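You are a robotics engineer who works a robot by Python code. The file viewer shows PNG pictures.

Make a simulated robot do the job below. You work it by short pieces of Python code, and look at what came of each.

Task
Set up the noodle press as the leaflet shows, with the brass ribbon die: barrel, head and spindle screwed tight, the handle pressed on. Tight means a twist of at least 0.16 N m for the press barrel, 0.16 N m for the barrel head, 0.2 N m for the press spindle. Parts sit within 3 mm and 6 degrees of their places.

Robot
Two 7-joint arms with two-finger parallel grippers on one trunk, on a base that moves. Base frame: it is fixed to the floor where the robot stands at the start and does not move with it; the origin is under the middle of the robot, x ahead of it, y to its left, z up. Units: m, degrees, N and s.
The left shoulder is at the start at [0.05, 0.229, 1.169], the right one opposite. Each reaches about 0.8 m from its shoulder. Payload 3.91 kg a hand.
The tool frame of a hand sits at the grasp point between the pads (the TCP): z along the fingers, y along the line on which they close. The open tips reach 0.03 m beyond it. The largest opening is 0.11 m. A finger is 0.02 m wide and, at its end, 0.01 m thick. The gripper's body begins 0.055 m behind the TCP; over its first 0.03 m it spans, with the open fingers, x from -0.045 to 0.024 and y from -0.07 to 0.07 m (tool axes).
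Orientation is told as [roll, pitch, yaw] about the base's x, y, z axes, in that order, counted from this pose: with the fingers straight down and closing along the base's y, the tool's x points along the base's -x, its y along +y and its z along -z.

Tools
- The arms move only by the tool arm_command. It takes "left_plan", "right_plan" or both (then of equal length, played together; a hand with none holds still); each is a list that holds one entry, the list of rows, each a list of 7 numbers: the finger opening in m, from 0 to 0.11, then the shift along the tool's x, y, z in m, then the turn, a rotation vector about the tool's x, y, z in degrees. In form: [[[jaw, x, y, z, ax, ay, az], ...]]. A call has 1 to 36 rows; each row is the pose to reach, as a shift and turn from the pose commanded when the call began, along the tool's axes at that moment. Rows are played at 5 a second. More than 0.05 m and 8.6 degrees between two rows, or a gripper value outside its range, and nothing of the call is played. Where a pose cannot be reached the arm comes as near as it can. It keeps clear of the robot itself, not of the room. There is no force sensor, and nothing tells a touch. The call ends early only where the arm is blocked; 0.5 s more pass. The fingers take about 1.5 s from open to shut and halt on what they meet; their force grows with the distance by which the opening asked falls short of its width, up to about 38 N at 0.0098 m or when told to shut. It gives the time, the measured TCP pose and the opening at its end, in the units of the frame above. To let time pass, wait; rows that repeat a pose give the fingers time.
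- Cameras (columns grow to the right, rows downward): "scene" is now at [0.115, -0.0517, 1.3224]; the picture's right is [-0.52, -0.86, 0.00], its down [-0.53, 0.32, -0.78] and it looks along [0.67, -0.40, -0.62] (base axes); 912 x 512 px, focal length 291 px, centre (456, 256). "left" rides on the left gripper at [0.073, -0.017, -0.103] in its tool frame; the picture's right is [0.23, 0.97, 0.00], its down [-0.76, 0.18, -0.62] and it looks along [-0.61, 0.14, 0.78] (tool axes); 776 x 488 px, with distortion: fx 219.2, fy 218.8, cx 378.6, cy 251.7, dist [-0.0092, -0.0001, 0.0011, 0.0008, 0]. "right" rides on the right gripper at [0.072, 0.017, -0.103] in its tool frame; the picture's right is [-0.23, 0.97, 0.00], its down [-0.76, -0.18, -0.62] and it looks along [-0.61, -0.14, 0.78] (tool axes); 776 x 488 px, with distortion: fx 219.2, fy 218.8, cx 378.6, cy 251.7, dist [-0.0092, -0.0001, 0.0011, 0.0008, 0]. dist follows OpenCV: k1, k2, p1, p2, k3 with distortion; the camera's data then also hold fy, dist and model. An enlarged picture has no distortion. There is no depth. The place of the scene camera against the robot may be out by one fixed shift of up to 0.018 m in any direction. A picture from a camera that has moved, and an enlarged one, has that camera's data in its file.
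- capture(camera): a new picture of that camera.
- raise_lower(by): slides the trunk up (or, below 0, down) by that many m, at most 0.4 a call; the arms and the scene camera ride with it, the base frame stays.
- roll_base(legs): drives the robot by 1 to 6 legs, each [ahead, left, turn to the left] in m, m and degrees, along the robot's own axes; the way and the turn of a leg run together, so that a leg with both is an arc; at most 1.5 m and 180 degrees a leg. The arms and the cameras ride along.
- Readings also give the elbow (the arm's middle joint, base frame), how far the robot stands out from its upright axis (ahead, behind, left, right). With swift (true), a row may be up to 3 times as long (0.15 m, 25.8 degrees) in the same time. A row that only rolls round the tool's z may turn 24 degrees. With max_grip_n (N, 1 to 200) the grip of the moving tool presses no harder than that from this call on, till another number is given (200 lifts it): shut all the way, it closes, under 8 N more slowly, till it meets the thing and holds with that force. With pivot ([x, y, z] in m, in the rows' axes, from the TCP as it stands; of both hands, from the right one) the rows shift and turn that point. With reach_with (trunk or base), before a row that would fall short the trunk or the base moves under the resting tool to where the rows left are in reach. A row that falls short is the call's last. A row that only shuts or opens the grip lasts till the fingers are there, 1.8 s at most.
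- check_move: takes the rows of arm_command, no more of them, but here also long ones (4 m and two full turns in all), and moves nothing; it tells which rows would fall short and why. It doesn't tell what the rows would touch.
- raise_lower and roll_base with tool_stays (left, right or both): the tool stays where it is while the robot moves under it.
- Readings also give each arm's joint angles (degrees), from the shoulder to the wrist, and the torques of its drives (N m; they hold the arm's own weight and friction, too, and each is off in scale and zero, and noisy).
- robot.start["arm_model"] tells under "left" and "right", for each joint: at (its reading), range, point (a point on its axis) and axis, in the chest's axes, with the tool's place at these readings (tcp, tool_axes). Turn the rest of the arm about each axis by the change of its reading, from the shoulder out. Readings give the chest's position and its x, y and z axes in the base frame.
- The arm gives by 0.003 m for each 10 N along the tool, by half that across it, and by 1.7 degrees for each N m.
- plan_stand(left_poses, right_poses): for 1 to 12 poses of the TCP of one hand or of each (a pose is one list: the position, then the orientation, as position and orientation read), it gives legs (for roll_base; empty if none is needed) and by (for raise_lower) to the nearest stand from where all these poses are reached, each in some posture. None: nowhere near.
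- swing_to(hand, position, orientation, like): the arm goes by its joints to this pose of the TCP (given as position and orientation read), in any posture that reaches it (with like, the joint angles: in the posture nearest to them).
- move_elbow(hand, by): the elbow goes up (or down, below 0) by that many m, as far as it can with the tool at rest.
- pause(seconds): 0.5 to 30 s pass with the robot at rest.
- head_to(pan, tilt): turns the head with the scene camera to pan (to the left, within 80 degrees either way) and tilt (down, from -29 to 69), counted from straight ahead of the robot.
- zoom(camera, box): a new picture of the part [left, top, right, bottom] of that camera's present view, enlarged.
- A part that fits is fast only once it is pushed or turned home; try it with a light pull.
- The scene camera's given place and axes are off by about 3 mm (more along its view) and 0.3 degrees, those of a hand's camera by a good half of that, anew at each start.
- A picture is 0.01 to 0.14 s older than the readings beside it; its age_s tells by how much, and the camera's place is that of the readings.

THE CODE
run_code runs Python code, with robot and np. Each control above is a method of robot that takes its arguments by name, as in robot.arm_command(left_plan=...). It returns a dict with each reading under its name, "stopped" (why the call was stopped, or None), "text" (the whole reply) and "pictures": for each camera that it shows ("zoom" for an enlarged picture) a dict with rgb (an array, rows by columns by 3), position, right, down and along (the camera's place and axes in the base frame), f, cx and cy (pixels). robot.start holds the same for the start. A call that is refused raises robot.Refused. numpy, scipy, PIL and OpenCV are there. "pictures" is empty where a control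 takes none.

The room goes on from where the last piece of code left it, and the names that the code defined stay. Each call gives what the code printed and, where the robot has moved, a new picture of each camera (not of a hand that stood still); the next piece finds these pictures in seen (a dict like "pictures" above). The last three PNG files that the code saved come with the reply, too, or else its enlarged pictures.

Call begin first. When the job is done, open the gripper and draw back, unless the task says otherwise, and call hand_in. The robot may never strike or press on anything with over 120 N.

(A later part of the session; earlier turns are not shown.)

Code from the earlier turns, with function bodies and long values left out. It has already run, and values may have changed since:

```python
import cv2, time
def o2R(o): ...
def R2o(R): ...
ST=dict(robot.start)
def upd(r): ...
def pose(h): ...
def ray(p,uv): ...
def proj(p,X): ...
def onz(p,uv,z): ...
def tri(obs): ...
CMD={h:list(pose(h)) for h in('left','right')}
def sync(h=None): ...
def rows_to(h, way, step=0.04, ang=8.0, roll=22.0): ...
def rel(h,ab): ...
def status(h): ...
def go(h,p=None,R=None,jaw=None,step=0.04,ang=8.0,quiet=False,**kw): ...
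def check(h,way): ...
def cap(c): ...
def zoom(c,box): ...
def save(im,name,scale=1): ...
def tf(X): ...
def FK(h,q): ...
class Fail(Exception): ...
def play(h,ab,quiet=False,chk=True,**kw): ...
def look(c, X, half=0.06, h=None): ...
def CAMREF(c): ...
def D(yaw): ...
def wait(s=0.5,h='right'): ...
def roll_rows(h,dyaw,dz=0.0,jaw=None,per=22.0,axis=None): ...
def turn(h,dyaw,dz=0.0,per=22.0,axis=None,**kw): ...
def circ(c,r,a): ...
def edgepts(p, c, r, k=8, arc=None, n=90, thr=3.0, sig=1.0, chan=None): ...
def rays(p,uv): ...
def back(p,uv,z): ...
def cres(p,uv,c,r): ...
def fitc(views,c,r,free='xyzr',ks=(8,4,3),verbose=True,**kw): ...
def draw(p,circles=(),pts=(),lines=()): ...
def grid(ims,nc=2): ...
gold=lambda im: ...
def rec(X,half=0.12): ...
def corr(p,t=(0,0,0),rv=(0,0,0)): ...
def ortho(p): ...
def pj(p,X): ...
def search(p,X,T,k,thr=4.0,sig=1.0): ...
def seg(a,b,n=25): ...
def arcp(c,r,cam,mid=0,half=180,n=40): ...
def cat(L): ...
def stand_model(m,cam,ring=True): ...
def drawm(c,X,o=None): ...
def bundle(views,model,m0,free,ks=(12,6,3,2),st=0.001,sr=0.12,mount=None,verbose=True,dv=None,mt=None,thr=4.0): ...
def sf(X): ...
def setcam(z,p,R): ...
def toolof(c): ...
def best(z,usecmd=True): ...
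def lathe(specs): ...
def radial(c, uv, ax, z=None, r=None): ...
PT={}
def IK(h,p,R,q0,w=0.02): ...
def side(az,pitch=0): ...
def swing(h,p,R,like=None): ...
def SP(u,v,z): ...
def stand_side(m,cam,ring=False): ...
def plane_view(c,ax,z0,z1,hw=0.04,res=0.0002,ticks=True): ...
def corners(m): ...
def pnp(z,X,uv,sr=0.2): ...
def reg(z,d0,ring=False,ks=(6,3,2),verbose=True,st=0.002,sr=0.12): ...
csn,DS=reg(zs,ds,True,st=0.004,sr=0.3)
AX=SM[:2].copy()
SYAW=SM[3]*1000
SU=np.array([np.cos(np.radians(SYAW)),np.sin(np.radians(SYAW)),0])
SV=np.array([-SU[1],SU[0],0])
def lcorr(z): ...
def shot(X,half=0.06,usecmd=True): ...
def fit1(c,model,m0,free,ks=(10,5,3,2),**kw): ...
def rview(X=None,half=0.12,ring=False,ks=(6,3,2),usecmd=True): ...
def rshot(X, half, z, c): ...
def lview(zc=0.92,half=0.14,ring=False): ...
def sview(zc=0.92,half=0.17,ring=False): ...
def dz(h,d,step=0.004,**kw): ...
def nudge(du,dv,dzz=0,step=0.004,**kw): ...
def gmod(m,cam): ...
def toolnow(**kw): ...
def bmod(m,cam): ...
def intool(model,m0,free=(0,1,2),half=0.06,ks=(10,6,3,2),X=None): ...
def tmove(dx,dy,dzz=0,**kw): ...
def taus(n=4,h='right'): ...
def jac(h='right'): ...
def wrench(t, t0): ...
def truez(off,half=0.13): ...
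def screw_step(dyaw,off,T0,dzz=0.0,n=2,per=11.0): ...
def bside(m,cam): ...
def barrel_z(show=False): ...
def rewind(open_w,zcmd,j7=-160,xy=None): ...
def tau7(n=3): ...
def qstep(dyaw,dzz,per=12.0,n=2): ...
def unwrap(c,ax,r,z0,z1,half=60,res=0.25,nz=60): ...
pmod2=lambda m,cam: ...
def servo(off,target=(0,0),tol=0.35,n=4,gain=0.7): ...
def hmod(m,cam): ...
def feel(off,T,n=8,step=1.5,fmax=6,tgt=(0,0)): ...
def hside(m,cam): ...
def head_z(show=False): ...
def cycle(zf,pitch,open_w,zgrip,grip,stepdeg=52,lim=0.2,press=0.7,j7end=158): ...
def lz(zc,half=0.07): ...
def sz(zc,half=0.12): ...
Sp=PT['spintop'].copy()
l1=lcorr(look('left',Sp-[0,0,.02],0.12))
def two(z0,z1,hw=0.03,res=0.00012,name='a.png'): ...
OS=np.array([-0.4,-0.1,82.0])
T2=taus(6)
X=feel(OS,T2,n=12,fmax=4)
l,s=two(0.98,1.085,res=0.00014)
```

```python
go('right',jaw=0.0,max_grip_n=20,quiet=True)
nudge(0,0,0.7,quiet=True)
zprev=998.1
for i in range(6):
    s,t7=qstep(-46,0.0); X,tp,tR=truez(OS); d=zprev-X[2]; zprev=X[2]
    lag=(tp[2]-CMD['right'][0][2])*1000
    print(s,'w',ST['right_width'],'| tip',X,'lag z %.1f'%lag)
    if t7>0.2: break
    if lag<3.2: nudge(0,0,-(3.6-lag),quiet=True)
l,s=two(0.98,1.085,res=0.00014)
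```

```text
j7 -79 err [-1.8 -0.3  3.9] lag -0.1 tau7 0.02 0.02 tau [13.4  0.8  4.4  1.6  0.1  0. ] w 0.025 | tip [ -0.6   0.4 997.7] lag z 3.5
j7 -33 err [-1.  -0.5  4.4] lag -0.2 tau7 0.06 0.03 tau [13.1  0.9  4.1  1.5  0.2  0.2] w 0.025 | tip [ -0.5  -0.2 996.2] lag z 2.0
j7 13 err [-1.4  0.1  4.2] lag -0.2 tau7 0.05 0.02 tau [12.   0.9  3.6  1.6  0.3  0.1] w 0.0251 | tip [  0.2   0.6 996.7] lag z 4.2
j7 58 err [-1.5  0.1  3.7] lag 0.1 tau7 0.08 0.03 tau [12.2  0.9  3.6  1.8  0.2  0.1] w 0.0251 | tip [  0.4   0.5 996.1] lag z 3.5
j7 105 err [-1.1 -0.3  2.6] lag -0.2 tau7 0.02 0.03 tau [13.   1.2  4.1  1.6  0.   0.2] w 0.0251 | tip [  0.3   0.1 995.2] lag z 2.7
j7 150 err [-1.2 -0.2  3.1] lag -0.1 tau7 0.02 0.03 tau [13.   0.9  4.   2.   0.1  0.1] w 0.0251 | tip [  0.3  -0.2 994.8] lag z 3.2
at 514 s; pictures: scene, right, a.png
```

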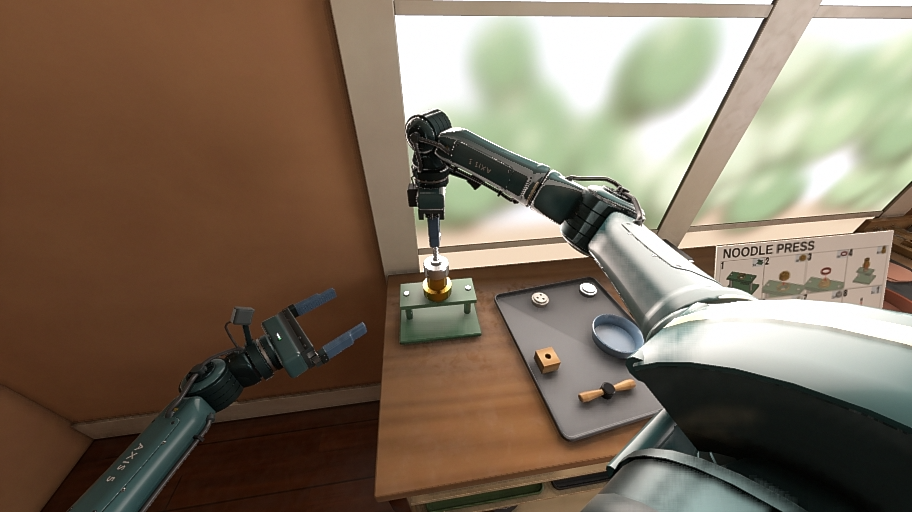

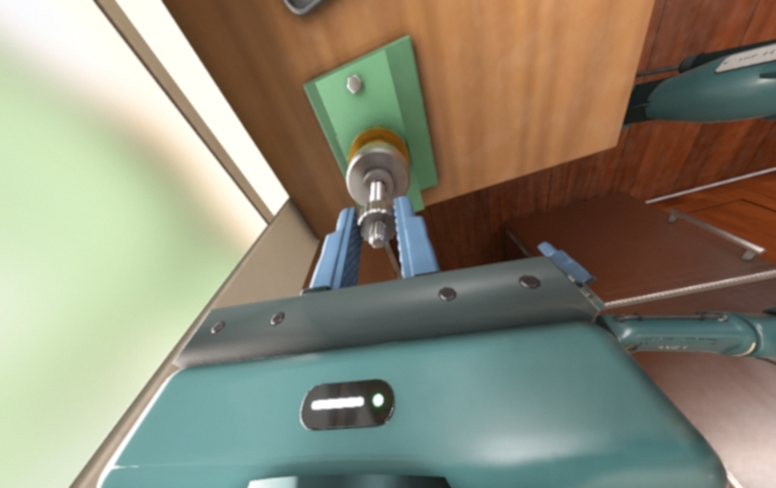

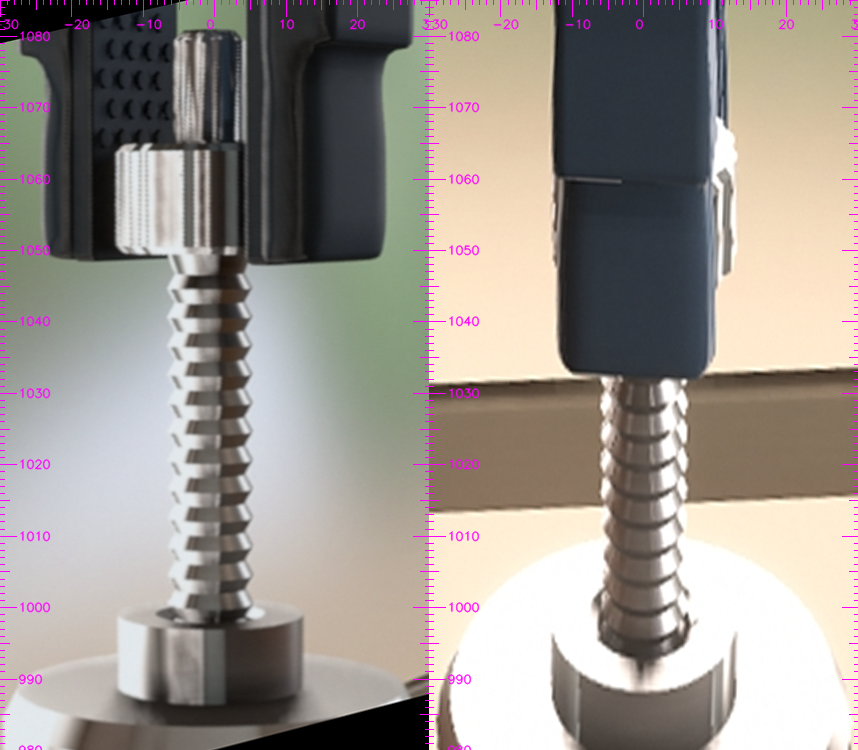

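```python
def ridge_phase(l):
    im=plane_view(l,AX,1.004,1.028,0.008,0.0001,ticks=False).astype(float).mean(2)
    zz=1028-np.arange(im.shape[0])*0.1; pr=im[:,25:125].mean(1); pr=(pr-pr.mean())*np.hanning(len(pr))
    return np.angle((pr*np.exp(2j*np.pi*zz/4)).sum())/(2*np.pi)*4
PH0=ridge_phase(l); ZS=[995.0]
def spin_z():
    ph=ridge_phase(lz(1.02,0.07))-PH0+995.0
    z=ph+4*np.round((ZS[-1]-0.3-ph)/4); ZS.append(z); return round(z,2)
print(spin_z())
nudge(0,0,6.0,step=0.002); print('pull: F',np.round(wrench(taus(3),T2),1),spin_z())
nudge(0,0,-3.0,step=0.002,quiet=True)
if abs(ZS[-1]-995)<0.5:
    for k in range(2):
        done=cycle(spin_z,4.0,0.042,(ZS[-1]+81.3)/1000,20,lim=0.15)
        if done: break
    print(done)
l,s=two(0.98,1.085,res=0.00014)
```

```text
995.08
right t 514.3 pos [ 0.83   -0.1694  1.0767] ori [0.0, 0.2, 65.6] w 0.0251 err mm [-1.  -0.3 -2.5] deg [-0.2  0.1  0.1] 
   q [76.6, 40.4, -60.9, 73.8, -106.2, 106.3, 150.2] tau [19.11, 2.37, 6.97, 2.82, -0.03, 0.26, -0.04]
pull: F [-0.9 -1.2  8.9 -0.1 -0.6  0. ] 995.22
right t 521.7 pos [ 0.8298 -0.1709  1.0777] ori [0.0, -0.2, 15.7] w 0.0423 err mm [-1.3 -1.4  1.2] deg [ 0.1 -0.2  0.2] 
   q [84.4, 43.1, -75.0, 74.0, -97.2, 99.4, -158.7] tau [15.14, 0.18, 4.87, 0.78, -0.02, -0.03, 0.02]
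j7 -106 err [-2.3 -0.3  1.4] lag -0.1 tau7 0.04 0.00 tau [13.4  1.9  4.2  0.8 -0.1  0.5] w 0.0251 | z 994.51
j7 -54 err [-1.4  0.6  1.5] lag -0.2 tau7 0.07 0.03 tau [13.1  1.9  4.1  1.1 -0.1  0.5] w 0.0251 | z 993.91
j7 -3 err [-0.1  0.5  0.8] lag -0.3 tau7 0.07 0.01 tau [13.3  2.   4.2  1.2 -0.1  0.4] w 0.0251 | z 993.34
j7 49 err [-0.1  0.1  0.9] lag -0.1 tau7 0.05 0.03 tau [13.3  2.3  4.2  1.2 -0.2  0.6] w 0.0251 | z 992.75
j7 101 err [-0.4  0.6  1.4] lag -0.3 tau7 0.03 0.01 tau [13.6  2.4  4.2  1.4 -0.3  0.5] w 0.0251 | z 992.18
j7 152 err [-0.7 -0.   2.3] lag -0.2 tau7 0.05 -0.03 tau [13.4  1.1  4.1  1.8  0.1  0. ] w 0.0251 | z 991.61
right t 542.0 pos [ 0.8306 -0.1699  1.0735] ori [0.1, 0.1, 15.7] w 0.0422 err mm [-0.5 -0.4  0.6] deg [ 0.1  0.1 -0. ] 
   q [84.0, 43.0, -74.9, 73.7, -97.3, 99.3, -158.8] tau [14.94, 0.48, 5.17, 1.17, 0.03, 0.03, -0.01]
j7 -107 err [-1.9 -0.9  2.1] lag 0.3 tau7 0.05 0.05 tau [14.4  2.   4.8  0.3 -0.6  0.1] w 0.025 | z 991.1
j7 -55 err [-1.3  1.   1.4] lag -0.0 tau7 0.05 0.03 tau [13.7  2.1  4.4  1.  -0.1  0.4] w 0.025 | z 990.51
j7 -3 err [-0.9  0.6  0.7] lag -0.1 tau7 0.06 0.03 tau [14.1  2.2  4.6  1.1 -0.2  0.6] w 0.025 | z 989.96
j7 49 err [-0.1 -0.2  1.2] lag -0.2 tau7 0.03 0.06 tau [13.8  1.8  4.5  1.7  0.2  0.5] w 0.025 | z 989.37
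j7 101 err [-1.   0.1  2.3] lag -0.4 tau7 0.06 0.05 tau [12.5  1.1  3.8  1.9  0.3  0.5] w 0.025 | z 988.69
j7 152 err [-2.9  0.6  1.2] lag -0.2 tau7 0.06 0.03 tau [12.9  1.2  3.9  2.   0.2  0.2] w 0.025 | z 988.13
False
at 557 s; pictures: scene, right, a.png
```

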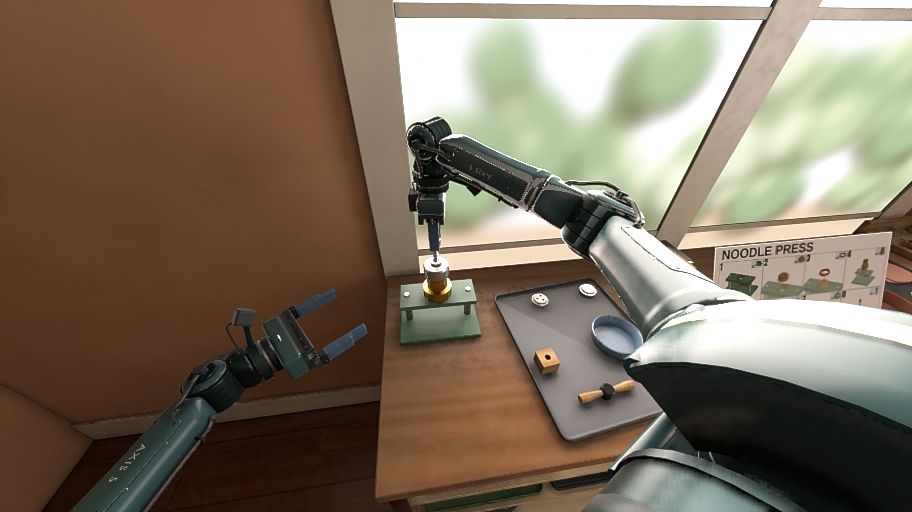

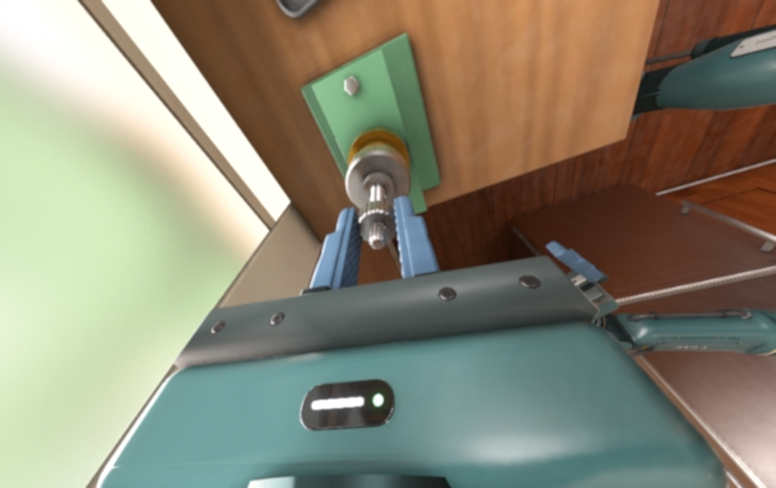

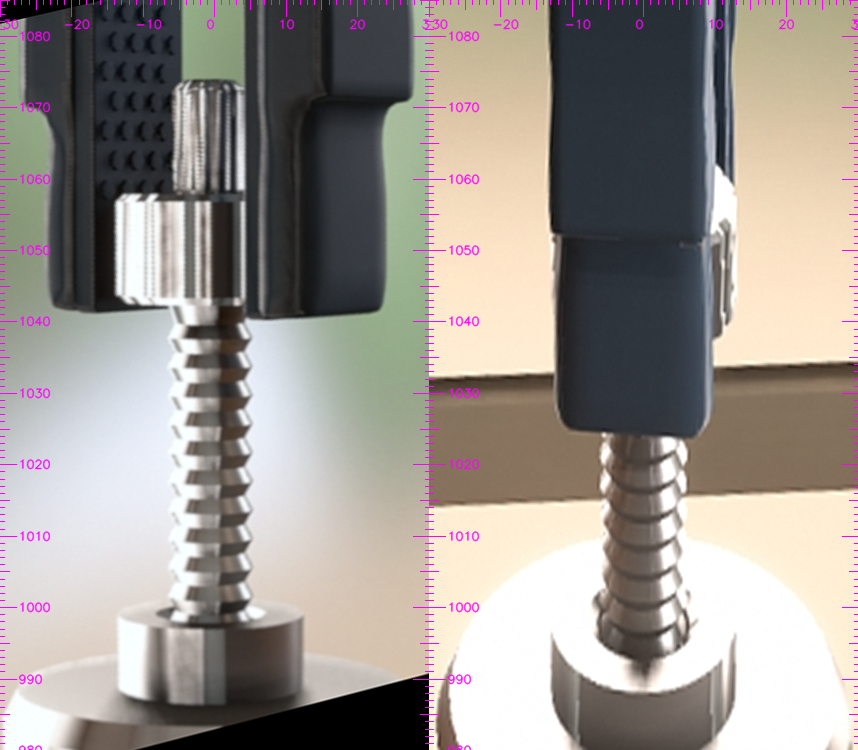

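```python
done=cycle(spin_z,4.0,0.042,(ZS[-1]+81.3)/1000,20,lim=0.15)
if not done: done=cycle(spin_z,4.0,0.042,(ZS[-1]+81.3)/1000,20,lim=0.15,stepdeg=24)
print(done)
l,s=two(0.98,1.085,res=0.00014)
```

```text
right t 562.4 pos [ 0.8297 -0.1695  1.0708] ori [0.1, -0.3, 16.2] w 0.0419 err mm [-1.4 -0.   1.4] deg [ 0.2 -0.3  0.3] 
   q [83.4, 43.3, -75.3, 74.1, -97.3, 98.2, -159.2] tau [15.05, 1.06, 5.08, 1.12, 0.04, 0.05, 0.09]
j7 -107 err [-1.  -0.9  3.4] lag -0.3 tau7 0.06 0.03 tau [13.6  1.4  4.5  0.8 -0.2 -0.1] w 0.0252 | z 987.54
j7 -55 err [-0.9 -0.9  3.5] lag -0.3 tau7 0.07 0.02 tau [13.1  2.   4.1  1.1 -0.1  0.5] w 0.0252 | z 987.04
j7 -3 err [-1.1  0.6 -0.2] lag -0.1 tau7 0.07 0.03 tau [13.2  2.   4.2  1.2 -0.1  0.5] w 0.0252 | z 986.49
j7 48 err [-0.8 -0.1  1.9] lag -0.2 tau7 0.03 0.03 tau [13.   2.6  4.   1.3 -0.1  0.6] w 0.0252 | z 985.95
j7 100 err [-1.1 -0.9  1.5] lag 0.2 tau7 0.06 0.03 tau [13.   2.8  4.1  1.3 -0.2  0.7] w 0.0252 | z 985.34
j7 152 err [-1.3 -0.5  1.1] lag -0.0 tau7 0.03 0.01 tau [13.   1.5  3.9  1.8  0.   0.2] w 0.0252 | z 984.75
right t 583.2 pos [ 0.8295 -0.1695  1.0673] ori [-0.2, 0.0, 15.8] w 0.0419 err mm [-1.6 -0.   1.3] deg [-0.2 -0.1  0.3] 
   q [83.1, 43.1, -75.4, 74.1, -97.7, 98.1, -158.7] tau [14.37, 1.03, 5.44, 1.02, 0.04, -0.04, 0.03]
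j7 -134 err [-0.8  0.4  0.8] lag -0.1 tau7 0.08 0.03 tau [15.   2.   5.1  0.4 -0.5  0.2] w 0.0253 | z 984.45
j7 -111 err [-0.7  0.6  0.8] lag -0.0 tau7 0.04 0.03 tau [14.9  2.2  5.1  0.4 -0.6  0.1] w 0.0253 | z 984.19
j7 -87 err [-0.5  0.8  0.9] lag -0.1 tau7 0.06 0.02 tau [15.2  2.2  5.2  0.6 -0.6  0.1] w 0.0253 | z 983.91
j7 -62 err [-0.3  0.8 -0.2] lag -0.3 tau7 0.02 0.03 tau [14.3  2.1  4.9  1.2 -0.1  0.5] w 0.0253 | z 983.67
j7 -39 err [-0.   0.8 -0.2] lag -0.1 tau7 0.04 0.01 tau [14.5  2.2  4.9  1.1 -0.2  0.4] w 0.0253 | z 983.43
j7 -15 err [ 0.2  0.7 -0.1] lag -0.0 tau7 0.02 -0.04 tau [13.2  2.3  4.4  1.  -0.1  0.4] w 0.0253 | z 983.16
j7 9 err [-0.6 -0.   0.9] lag -0.0 tau7 0.07 0.03 tau [13.3  2.3  4.2  1.4 -0.1  0.4] w 0.0253 | z 982.88
j7 33 err [-0.6 -0.2  0.9] lag -0.3 tau7 0.07 0.04 tau [13.3  2.5  4.2  1.2 -0.2  0.5] w 0.0253 | z 982.58
j7 57 err [-0.7 -0.4  1. ] lag -0.4 tau7 0.03 0.04 tau [12.8  2.1  3.9  1.5  0.2  0.8] w 0.0253 | z 982.32
j7 80 err [-1.3 -0.8  1.8] lag -0.0 tau7 0.08 0.05 tau [13.3  2.7  4.2  1.2 -0.3  0.5] w 0.0253 | z 982.19
j7 104 err [-1.5 -0.8  2. ] lag -0.0 tau7 0.11 0.09 tau [13.2  1.5  4.1  1.7 -0.   0.1] w 0.0253 | z 981.99
j7 128 err [-1.7 -0.8  1.9] lag -0.0 tau7 0.19 0.16 tau [13.3  1.3  4.1  1.9  0.   0.1] w 0.0249 | z 981.94
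True
at 606 s; pictures: scene, right, a.png
```

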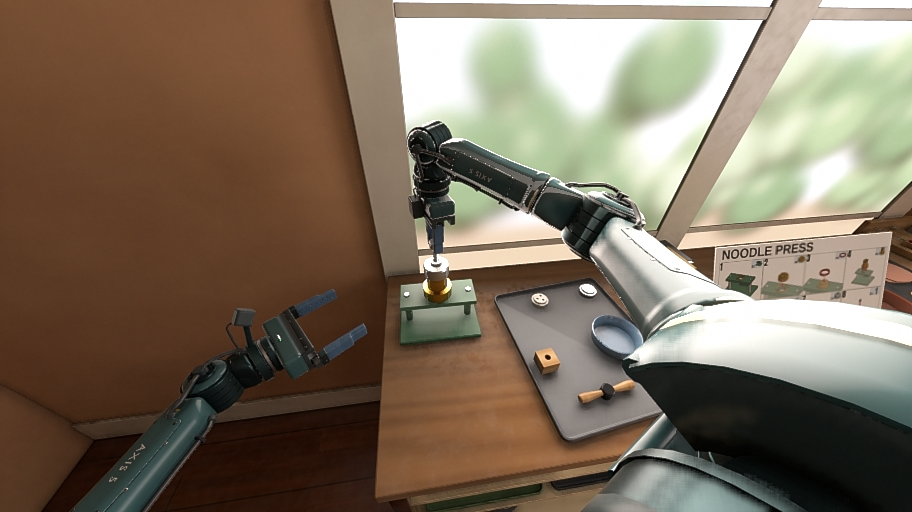

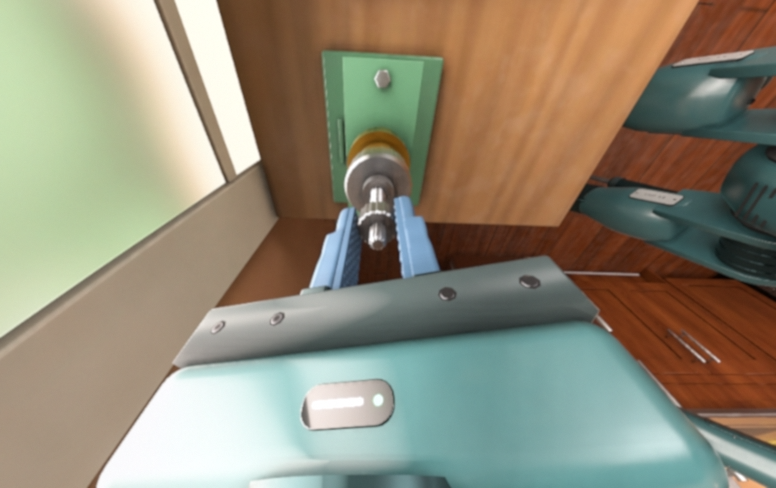

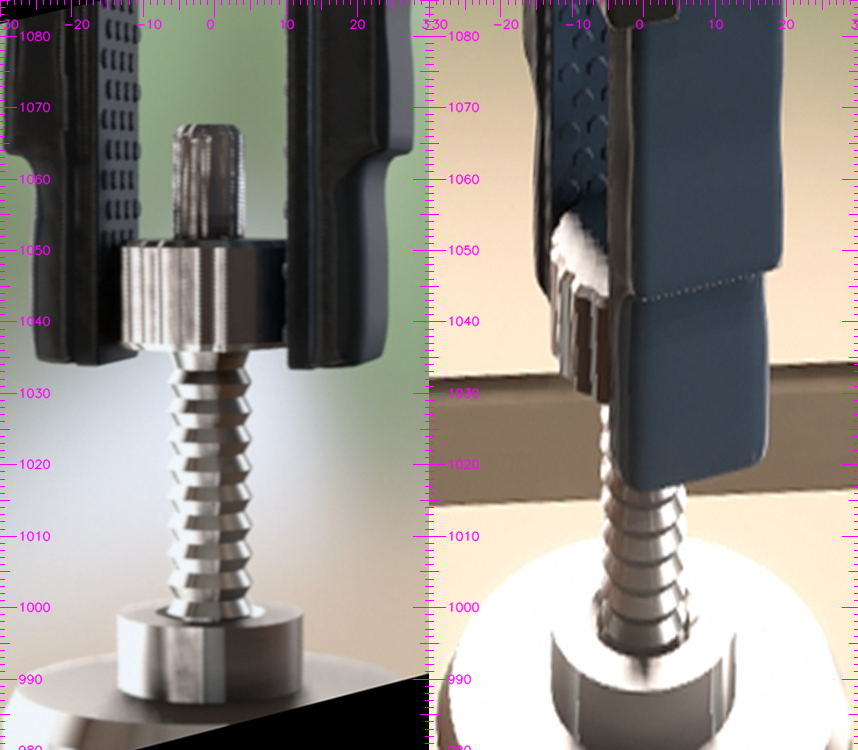

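```python
rewind(0.042,1.0635,j7=-60,xy=AX+0.0004*SU[:2])
tz=taus(6)[6]; print('zero',tz)
go('right',jaw=0.0,max_grip_n=34)
ims=[unwrap(lz(1.044),AX,0.0127,1.035,1.053,half=45,res=0.1,nz=50)]
for i in range(16):
    s,t7=qstep(-2.5,0,n=3); print(s,ST['right_width'],spin_z())
    ims.append(unwrap(lz(1.044),AX,0.0127,1.035,1.053,half=45,res=0.1,nz=50))
    if t7>0.34: break
print('held twist',tau7(8))
save(grid(ims,1),'a.png')
s=sview()
```

```text
right t 609.8 pos [ 0.8301 -0.1705  1.0644] ori [0.0, -0.1, -83.9] w 0.0419 err mm [-1.  -1.   0.9] deg [-0.1 -0.   0.4] 
   q [80.7, 42.7, -71.8, 74.0, -100.0, 99.4, -59.4] tau [15.23, 1.62, 5.19, 1.34, 0.08, 0.09, -0.01]
zero 0.049999999999999996
right t 613.8 pos [ 0.8303 -0.1704  1.064 ] ori [0.1, -0.2, -84.1] w 0.0246 err mm [-0.8 -0.9  0.5] deg [-0.2 -0.1  0.2] 
   q [80.6, 42.6, -71.7, 74.0, -100.1, 99.4, -59.2] tau [14.48, 1.17, 5.12, 1.46, 0.04, -0.01, 0.06]
j7 -57 err [-0.8 -0.9  0.5] lag 0.5 tau7 0.18 0.14 tau [14.7  1.   5.1  1.3 -0.   0. ] 0.0246 981.96
j7 -54 err [-0.8 -0.9  0.5] lag 0.4 tau7 0.21 0.15 tau [14.6  1.   5.1  1.3 -0.   0. ] 0.0246 981.9
j7 -52 err [-0.9 -0.9  0.5] lag 0.3 tau7 0.20 0.15 tau [14.6  1.1  5.2  1.2  0.   0. ] 0.0246 981.88
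j7 -49 err [-0.9 -0.9  0.5] lag 0.4 tau7 0.21 0.16 tau [14.6  1.1  5.1  1.4  0.  -0. ] 0.0246 981.92
j7 -47 err [-0.9 -0.9  0.5] lag 0.4 tau7 0.21 0.15 tau [14.6  1.   5.2  1.5  0.  -0. ] 0.0246 981.94
j7 -44 err [-0.9 -1.   0.5] lag 0.4 tau7 0.24 0.15 tau [14.7  1.   5.1  1.5  0.  -0. ] 0.0245 981.92
j7 -42 err [-1.  -1.   0.5] lag 0.4 tau7 0.19 0.14 tau [14.7  1.   5.1  1.3  0.  -0. ] 0.0245 981.96
j7 -39 err [-1.  -1.   0.5] lag 0.3 tau7 0.23 0.16 tau [14.7  1.2  5.1  1.3  0.   0. ] 0.0245 981.98
j7 -37 err [-1.  -1.   0.5] lag 0.3 tau7 0.26 0.18 tau [14.7  1.1  5.   1.4 -0.  -0. ] 0.0245 981.97
j7 -35 err [-1.1 -1.   0.5] lag 0.8 tau7 0.32 0.26 tau [14.7  1.1  5.2  1.2 -0.   0. ] 0.0246 981.98
j7 -32 err [-1.1 -0.9  0.5] lag 0.8 tau7 0.36 0.31 tau [14.6  1.1  5.2  1.3 -0.   0. ] 0.0251 981.95
j7 -30 err [-1.1 -0.9  0.5] lag 0.8 tau7 0.44 0.41 tau [14.7  1.2  5.1  1.2 -0.   0. ] 0.0251 981.98
held twist 0.31249999999999994
reg shift [-0.45  0.43  0.11] [-0.03 -0.03  0.01] inl 91 / 103
at 642 s; pictures: scene, right, a.png
```

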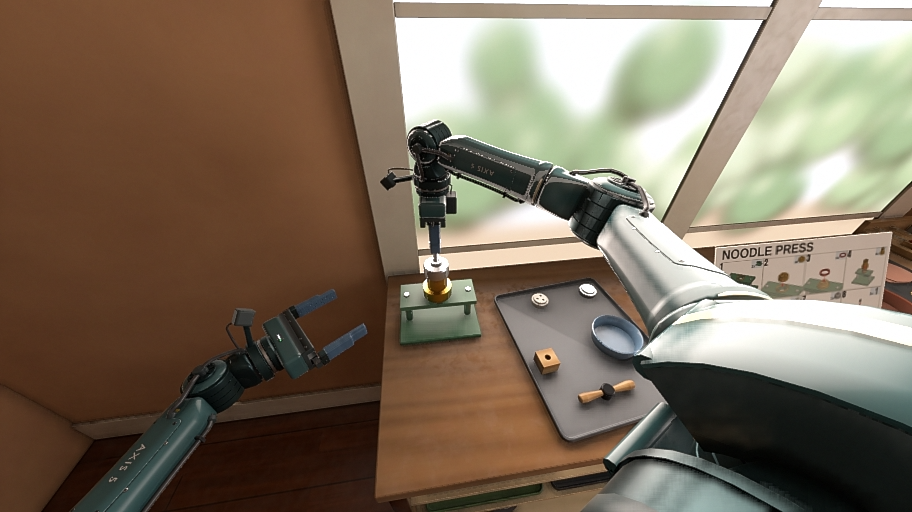

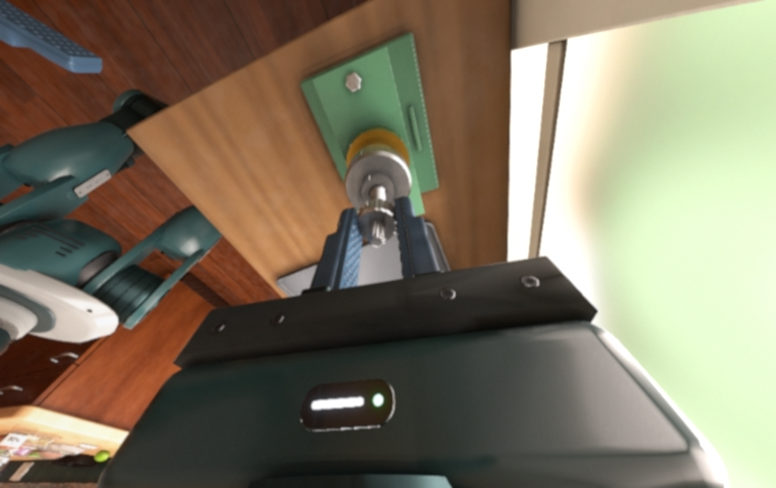

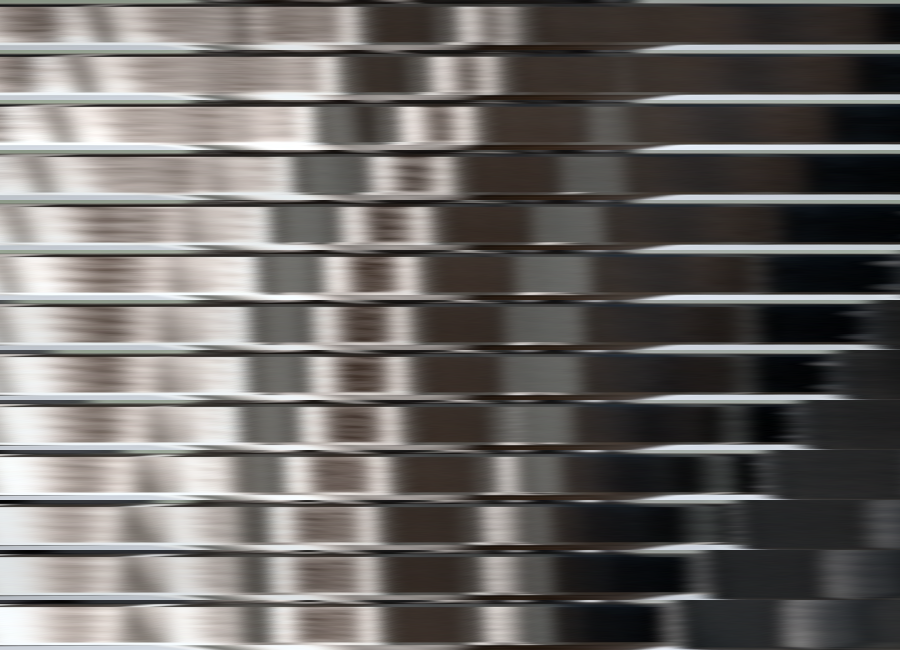

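```python
go('right',jaw=0.044); dz('right',0.045,step=0.015,quiet=True)
turn('right',((SYAW-R2o(CMD['right'][1])[2])%360),quiet=True)
print('spindle z',spin_z())
def top_view(c,ctr,z,hw,res):
    s=np.arange(-hw,hw,res); A_,B_=np.meshgrid(s,s)
    X=np.array([ctr[0],ctr[1],z])+A_.reshape(-1,1)*(-SV)+B_.reshape(-1,1)*(-SU)
    uv=pj(c,X).astype(np.float32).reshape(*A_.shape,2)
    im=cv2.remap(np.ascontiguousarray(c['rgb']),uv[...,0],uv[...,1],cv2.INTER_CUBIC); n=im.shape[0]
    for a in range(0,360,30):
        d=np.array([np.cos(np.radians(a)),np.sin(np.radians(a))])
        cv2.line(im,tuple((n/2+d*n*0.42).astype(int)),tuple((n/2+d*n*0.5).astype(int)),(255,0,255),1,cv2.LINE_AA)
    return im
c,z,d=rview(half=0.13); q=rshot(SP(0,0,1.06),0.03,z,c)
l=lz(1.04,0.07)
save(grid([q['rgb'],top_view(q,AX,1.0675,0.008,0.000033),plane_view(l,AX,1.02,1.075,0.025,0.00011),top_view(q,AX,1.0515,0.016,0.000066)]),'a.png')
```

```text
right t 642.2 pos [ 0.83   -0.1705  1.064 ] ori [0.0, -0.1, -114.0] w 0.0441 err mm [-1.1 -1.   0.5] deg [-0.1  0.   0.3] 
   q [79.8, 42.4, -70.4, 74.0, -100.9, 100.0, -29.3] tau [14.51, 1.05, 5.33, 1.35, -0.01, 0.0, 0.09]
spindle z 981.88
reg shift [-0.46  0.4   0.09] [-0.02  0.02 -0.03] inl 78 / 103
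at 645 s; pictures: scene, right, a.png
```

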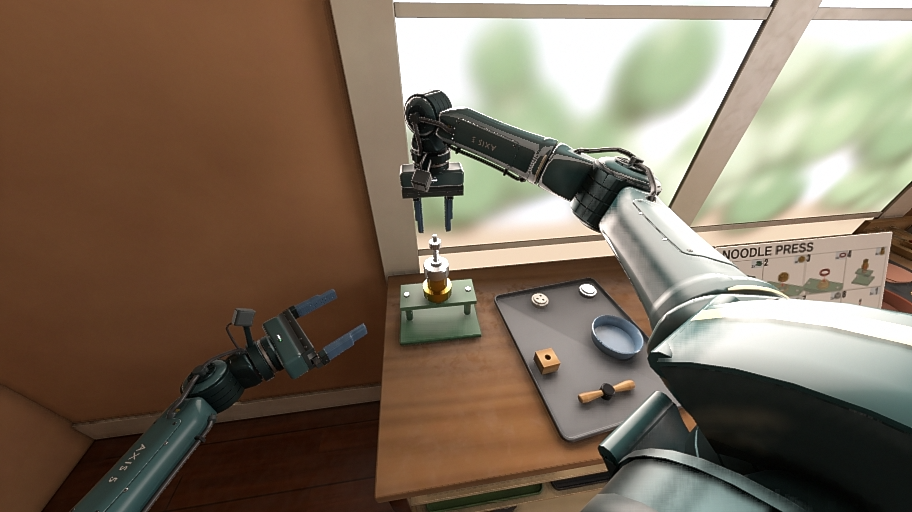

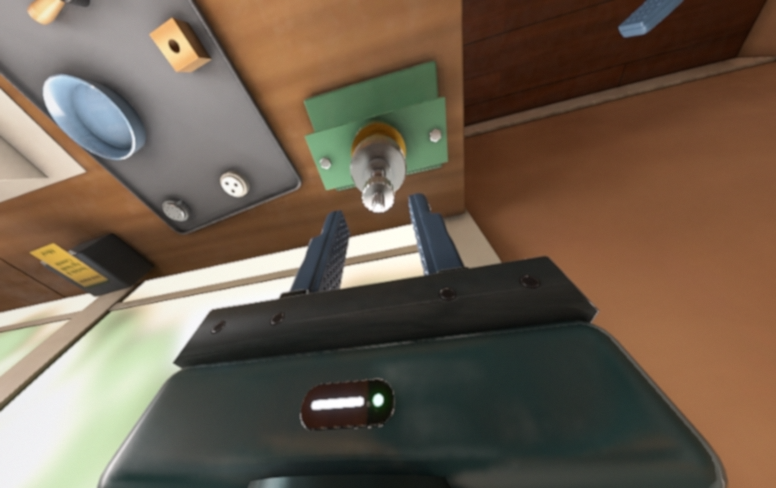

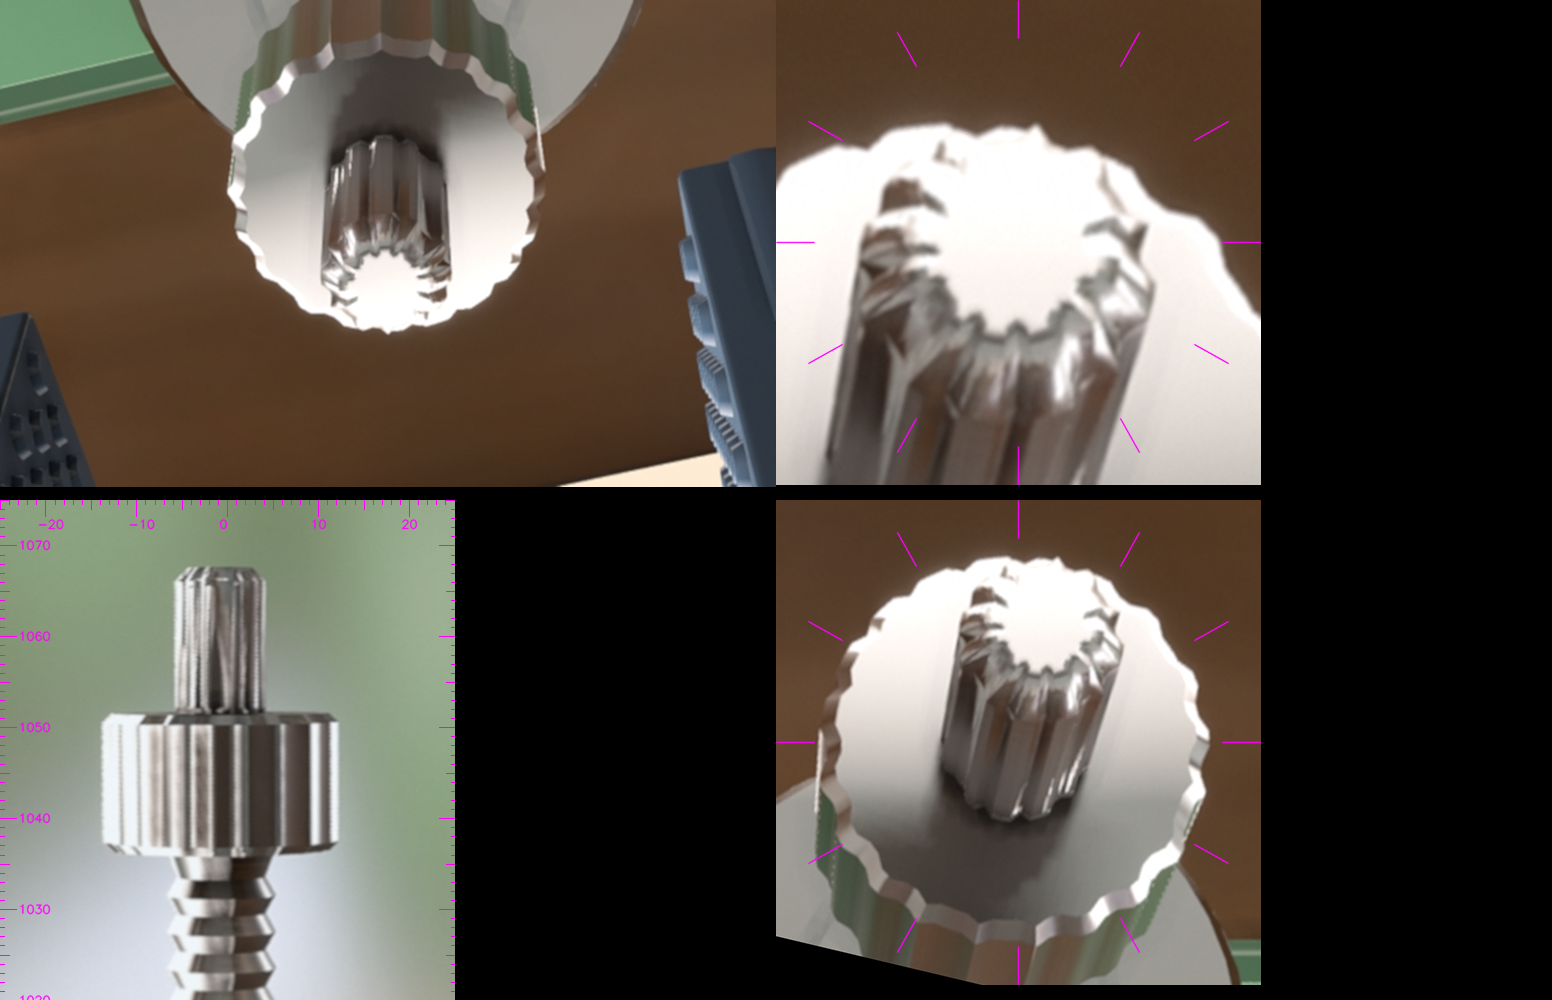

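```python
Hb=PT['hubtop'].copy(); Hb[2]=0.828
go('right',[*AX,1.125],quiet=True)
go('right',[0.68,-0.30,1.10],D(-60),jaw=0.05,quiet=True)
go('right',[Hb[0],Hb[1],1.0],D(SYAW+6.4-90),quiet=True)
go('right',[Hb[0],Hb[1],0.915],step=0.02)
KV=[shot(Hb-[0,0,.005],0.085)]
turn('right',-90,quiet=True);KV.append(shot(Hb-[0,0,.005],0.1))
turn('right',-90,quiet=True);KV.append(shot(Hb-[0,0,.005],0.085))
turn('right',180,quiet=True);KV.append(shot(Hb-[0,0,.005],0.11))
save(grid([g['rgb'] for g in KV]),'a.png')
```

```text
right t 650.4 pos [ 0.4906 -0.4024  0.9134] ori [0.1, 0.1, -102.2] w 0.0497 err mm [-1.1 -0.2 -1.6] deg [ 0.1 -0.1 -0.1] 
   q [66.7, 114.5, -104.0, 124.6, -103.2, 55.6, -57.5] tau [0.38, 4.56, 4.2, 1.51, -0.02, 0.08, 0.03]
at 656 s; pictures: scene, right, a.png
```

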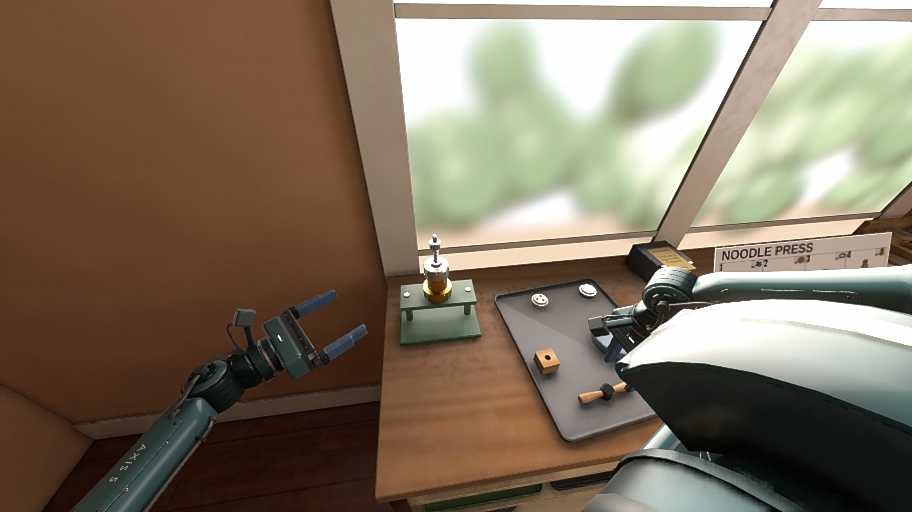

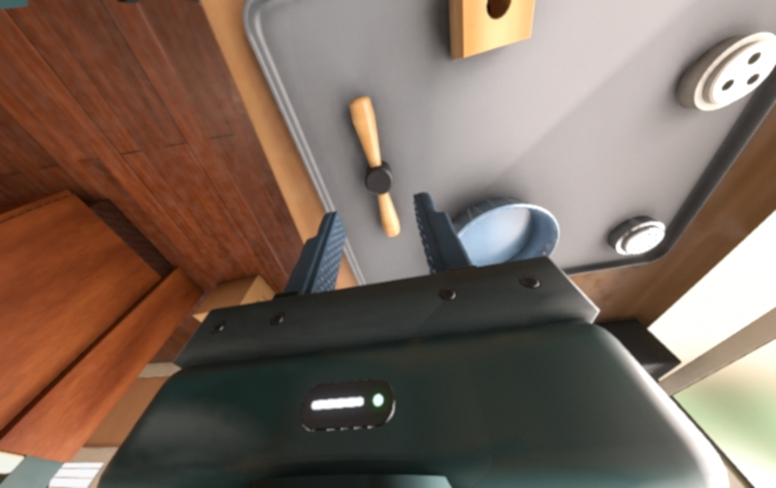

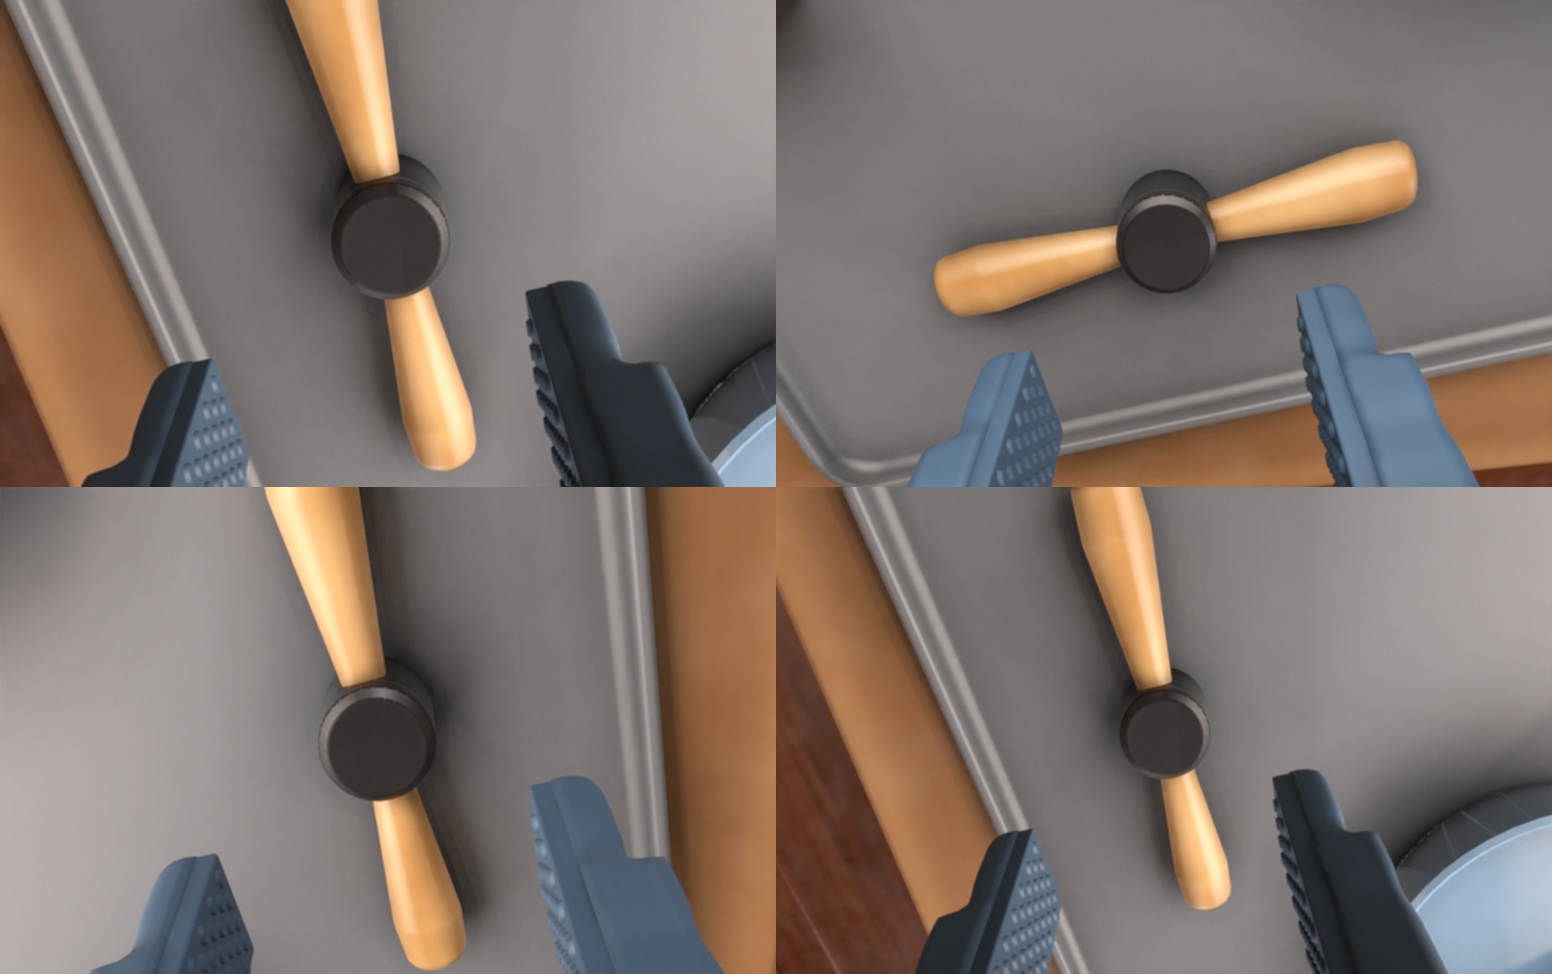

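```python
X,e=tri([(KV[0],(390,245)),(KV[1],(1166-776,247)),(KV[2],(377,750-488)),(KV[3],(1164-776,738-488))]);print(X,e)
kmod=lathe([(0,178)])
mk,dv,_,kcs,_=bundle(KV,kmod,[*X,0.011],range(4),ks=(3,2,2),st=0.0005,sr=0.08)
ends=back(kcs[1],[(975-776,281),(1372-776,182)],mk[2]-0.009); dvec=ends[1]-ends[0]; print(ends,ends.mean(0))
hy=(np.degrees(np.arctan2(dvec[1],dvec[0]))+90)%180; hy=hy-180 if hy>90 else hy; print('bar normal yaw',hy)
go('right',[mk[0]+0.0005,mk[1],0.87],D(hy-90),jaw=0.044,step=0.02,quiet=True)
o,m,c=intool(kmod,mk,ks=(8,4,2),half=0.05)
tmove(o[0],o[1]-0.2,o[2]-13,step=0.01)
o,m,c=intool(kmod,m,ks=(8,4,2),half=0.05)
l=lcorr(look('left',Hb,0.12))
save(grid([drawm(c,kmod(m,c['position'])[0]),plane_view(l,m,0.795,0.86,0.045,res=0.00014)]),'a.png')
```

```text
[ 0.4931 -0.4019  0.8291] [0.0006742683963046936, 0.0006919920831758968, 0.0004887006354046874, 0.0008867405106732986]
m [ 493.07 -402.33  829.28   10.82] n [28, 28, 23, 27] mad px 0.35 
[[ 0.504  -0.3497  0.8203]
 [ 0.483  -0.4547  0.8203]] [ 0.4935 -0.4022  0.8203]
bar normal yaw -11.291738777869568
m [ 492.94 -402.52  828.38   10.82] n [20] mad px 0.4 
in tool [ 0.59  0.96 41.58]
right t 658.3 pos [ 0.492  -0.403   0.8412] ori [0.0, -0.1, -101.3] w 0.0435 err mm [-2.4 -1.1 -0.2] deg [-0.1  0.  -0. ] 
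   q [66.2, 102.8, -117.0, 115.2, -111.1, 43.1, -51.2] tau [1.21, 4.08, 2.99, 1.47, -0.06, -0.11, 0.1]
m [ 492.73 -403.59  828.2    10.82] n [16] mad px 0.65 
in tool [-1.03 -0.08 13.15]
at 658 s; pictures: scene, right, a.png
```

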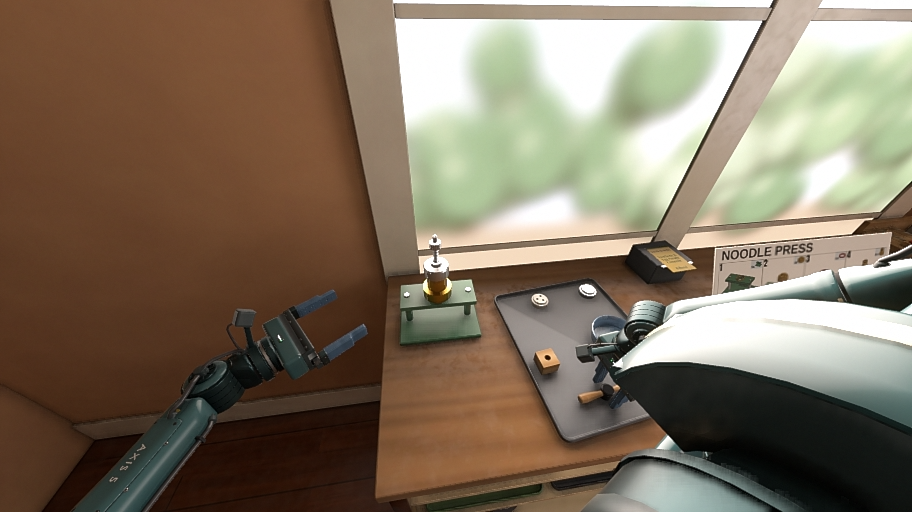

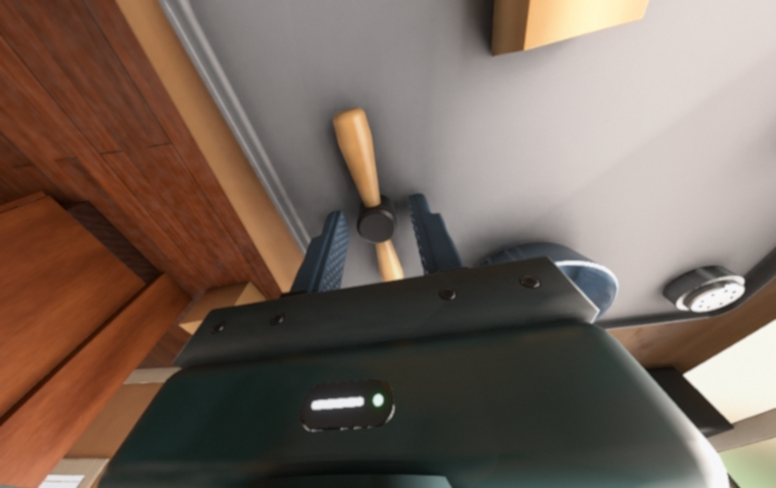

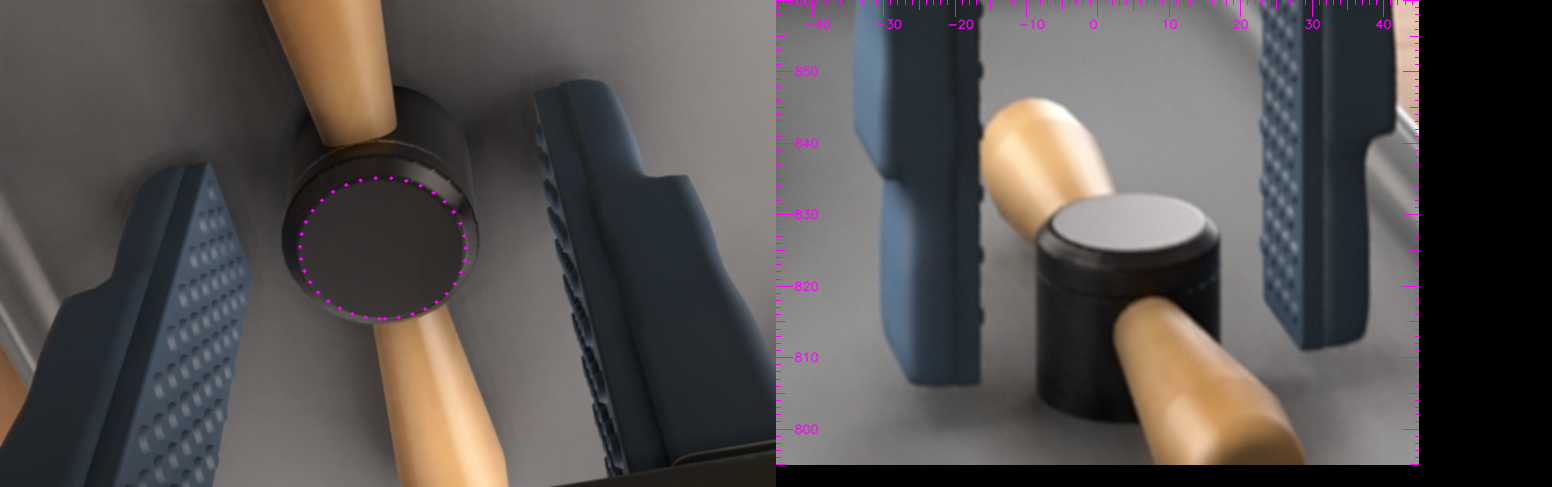

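```python
tmove(-0.7,0,1.5,quiet=True)
go('right',jaw=0.0,max_grip_n=36); wait(0.5)
o,m,c=intool(kmod,m,ks=(6,3,2),half=0.05)
dz('right',0.015,step=0.008,quiet=True)
go('right',[mk[0],mk[1],1.0],step=0.03,quiet=True)
go('right',[0.66,-0.31,1.135],step=0.03,quiet=True)
go('right',[*AX,1.135],D(SYAW-90),step=0.03,quiet=True)
go('right',[*AX,1.108],step=0.01)
OK_=o.copy(); X,tp,tR=truez(OK_); print(X)
c,z,d=rview(half=0.13); q=rshot(tp-[0,0,.02],0.1,z,c)
l=lz(1.07,0.11); s=sz(1.07,0.15)
save(grid([plane_view(l,AX,1.03,1.115,0.07,0.00018),plane_view(s,AX,1.03,1.115,0.07,0.00018),q['rgb'],top_view(s,AX,1.087,0.075,0.00032)]),'a.png')
```

```text
right t 659.7 pos [ 0.4932 -0.4029  0.8392] ori [0.0, 0.0, -101.2] w 0.025 err mm [-1.1 -0.3 -0.7] deg [0.  0.  0.1] 
   q [66.1, 102.6, -117.1, 114.9, -111.0, 42.8, -51.3] tau [1.88, 4.35, 3.3, 1.34, -0.05, -0.04, 0.06]
right t 660.2 pos [ 0.4932 -0.4029  0.8392] ori [0.0, 0.0, -101.2] w 0.0249 err mm [-1.1 -0.3 -0.7] deg [0.  0.  0.1] 
   q [66.1, 102.6, -117.1, 114.9, -111.1, 42.8, -51.3] tau [1.96, 4.6, 3.29, 1.5, -0.02, -0.03, 0.02]
m [ 493.95 -402.53  829.29   10.82] n [22] mad px 0.38 
in tool [ 0.12  0.17 10.29]
right t 667.7 pos [ 0.8285 -0.1689  1.1068] ori [0.0, -0.4, -108.3] w 0.0249 err mm [-2.2  0.5 -1.2] deg [-0.4  0.1  0.2] 
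   q [86.0, 42.3, -73.2, 73.4, -97.2, 102.8, -34.6] tau [14.8, 0.89, 5.18, 1.3, 0.01, -0.06, 0.05]
[  -0.8    0.1 1096.3]
reg shift [-0.16 -0.   -0.9 ] [-0.    0.    0.01] inl 26 / 78
at 668 s; pictures: scene, right, a.png
```

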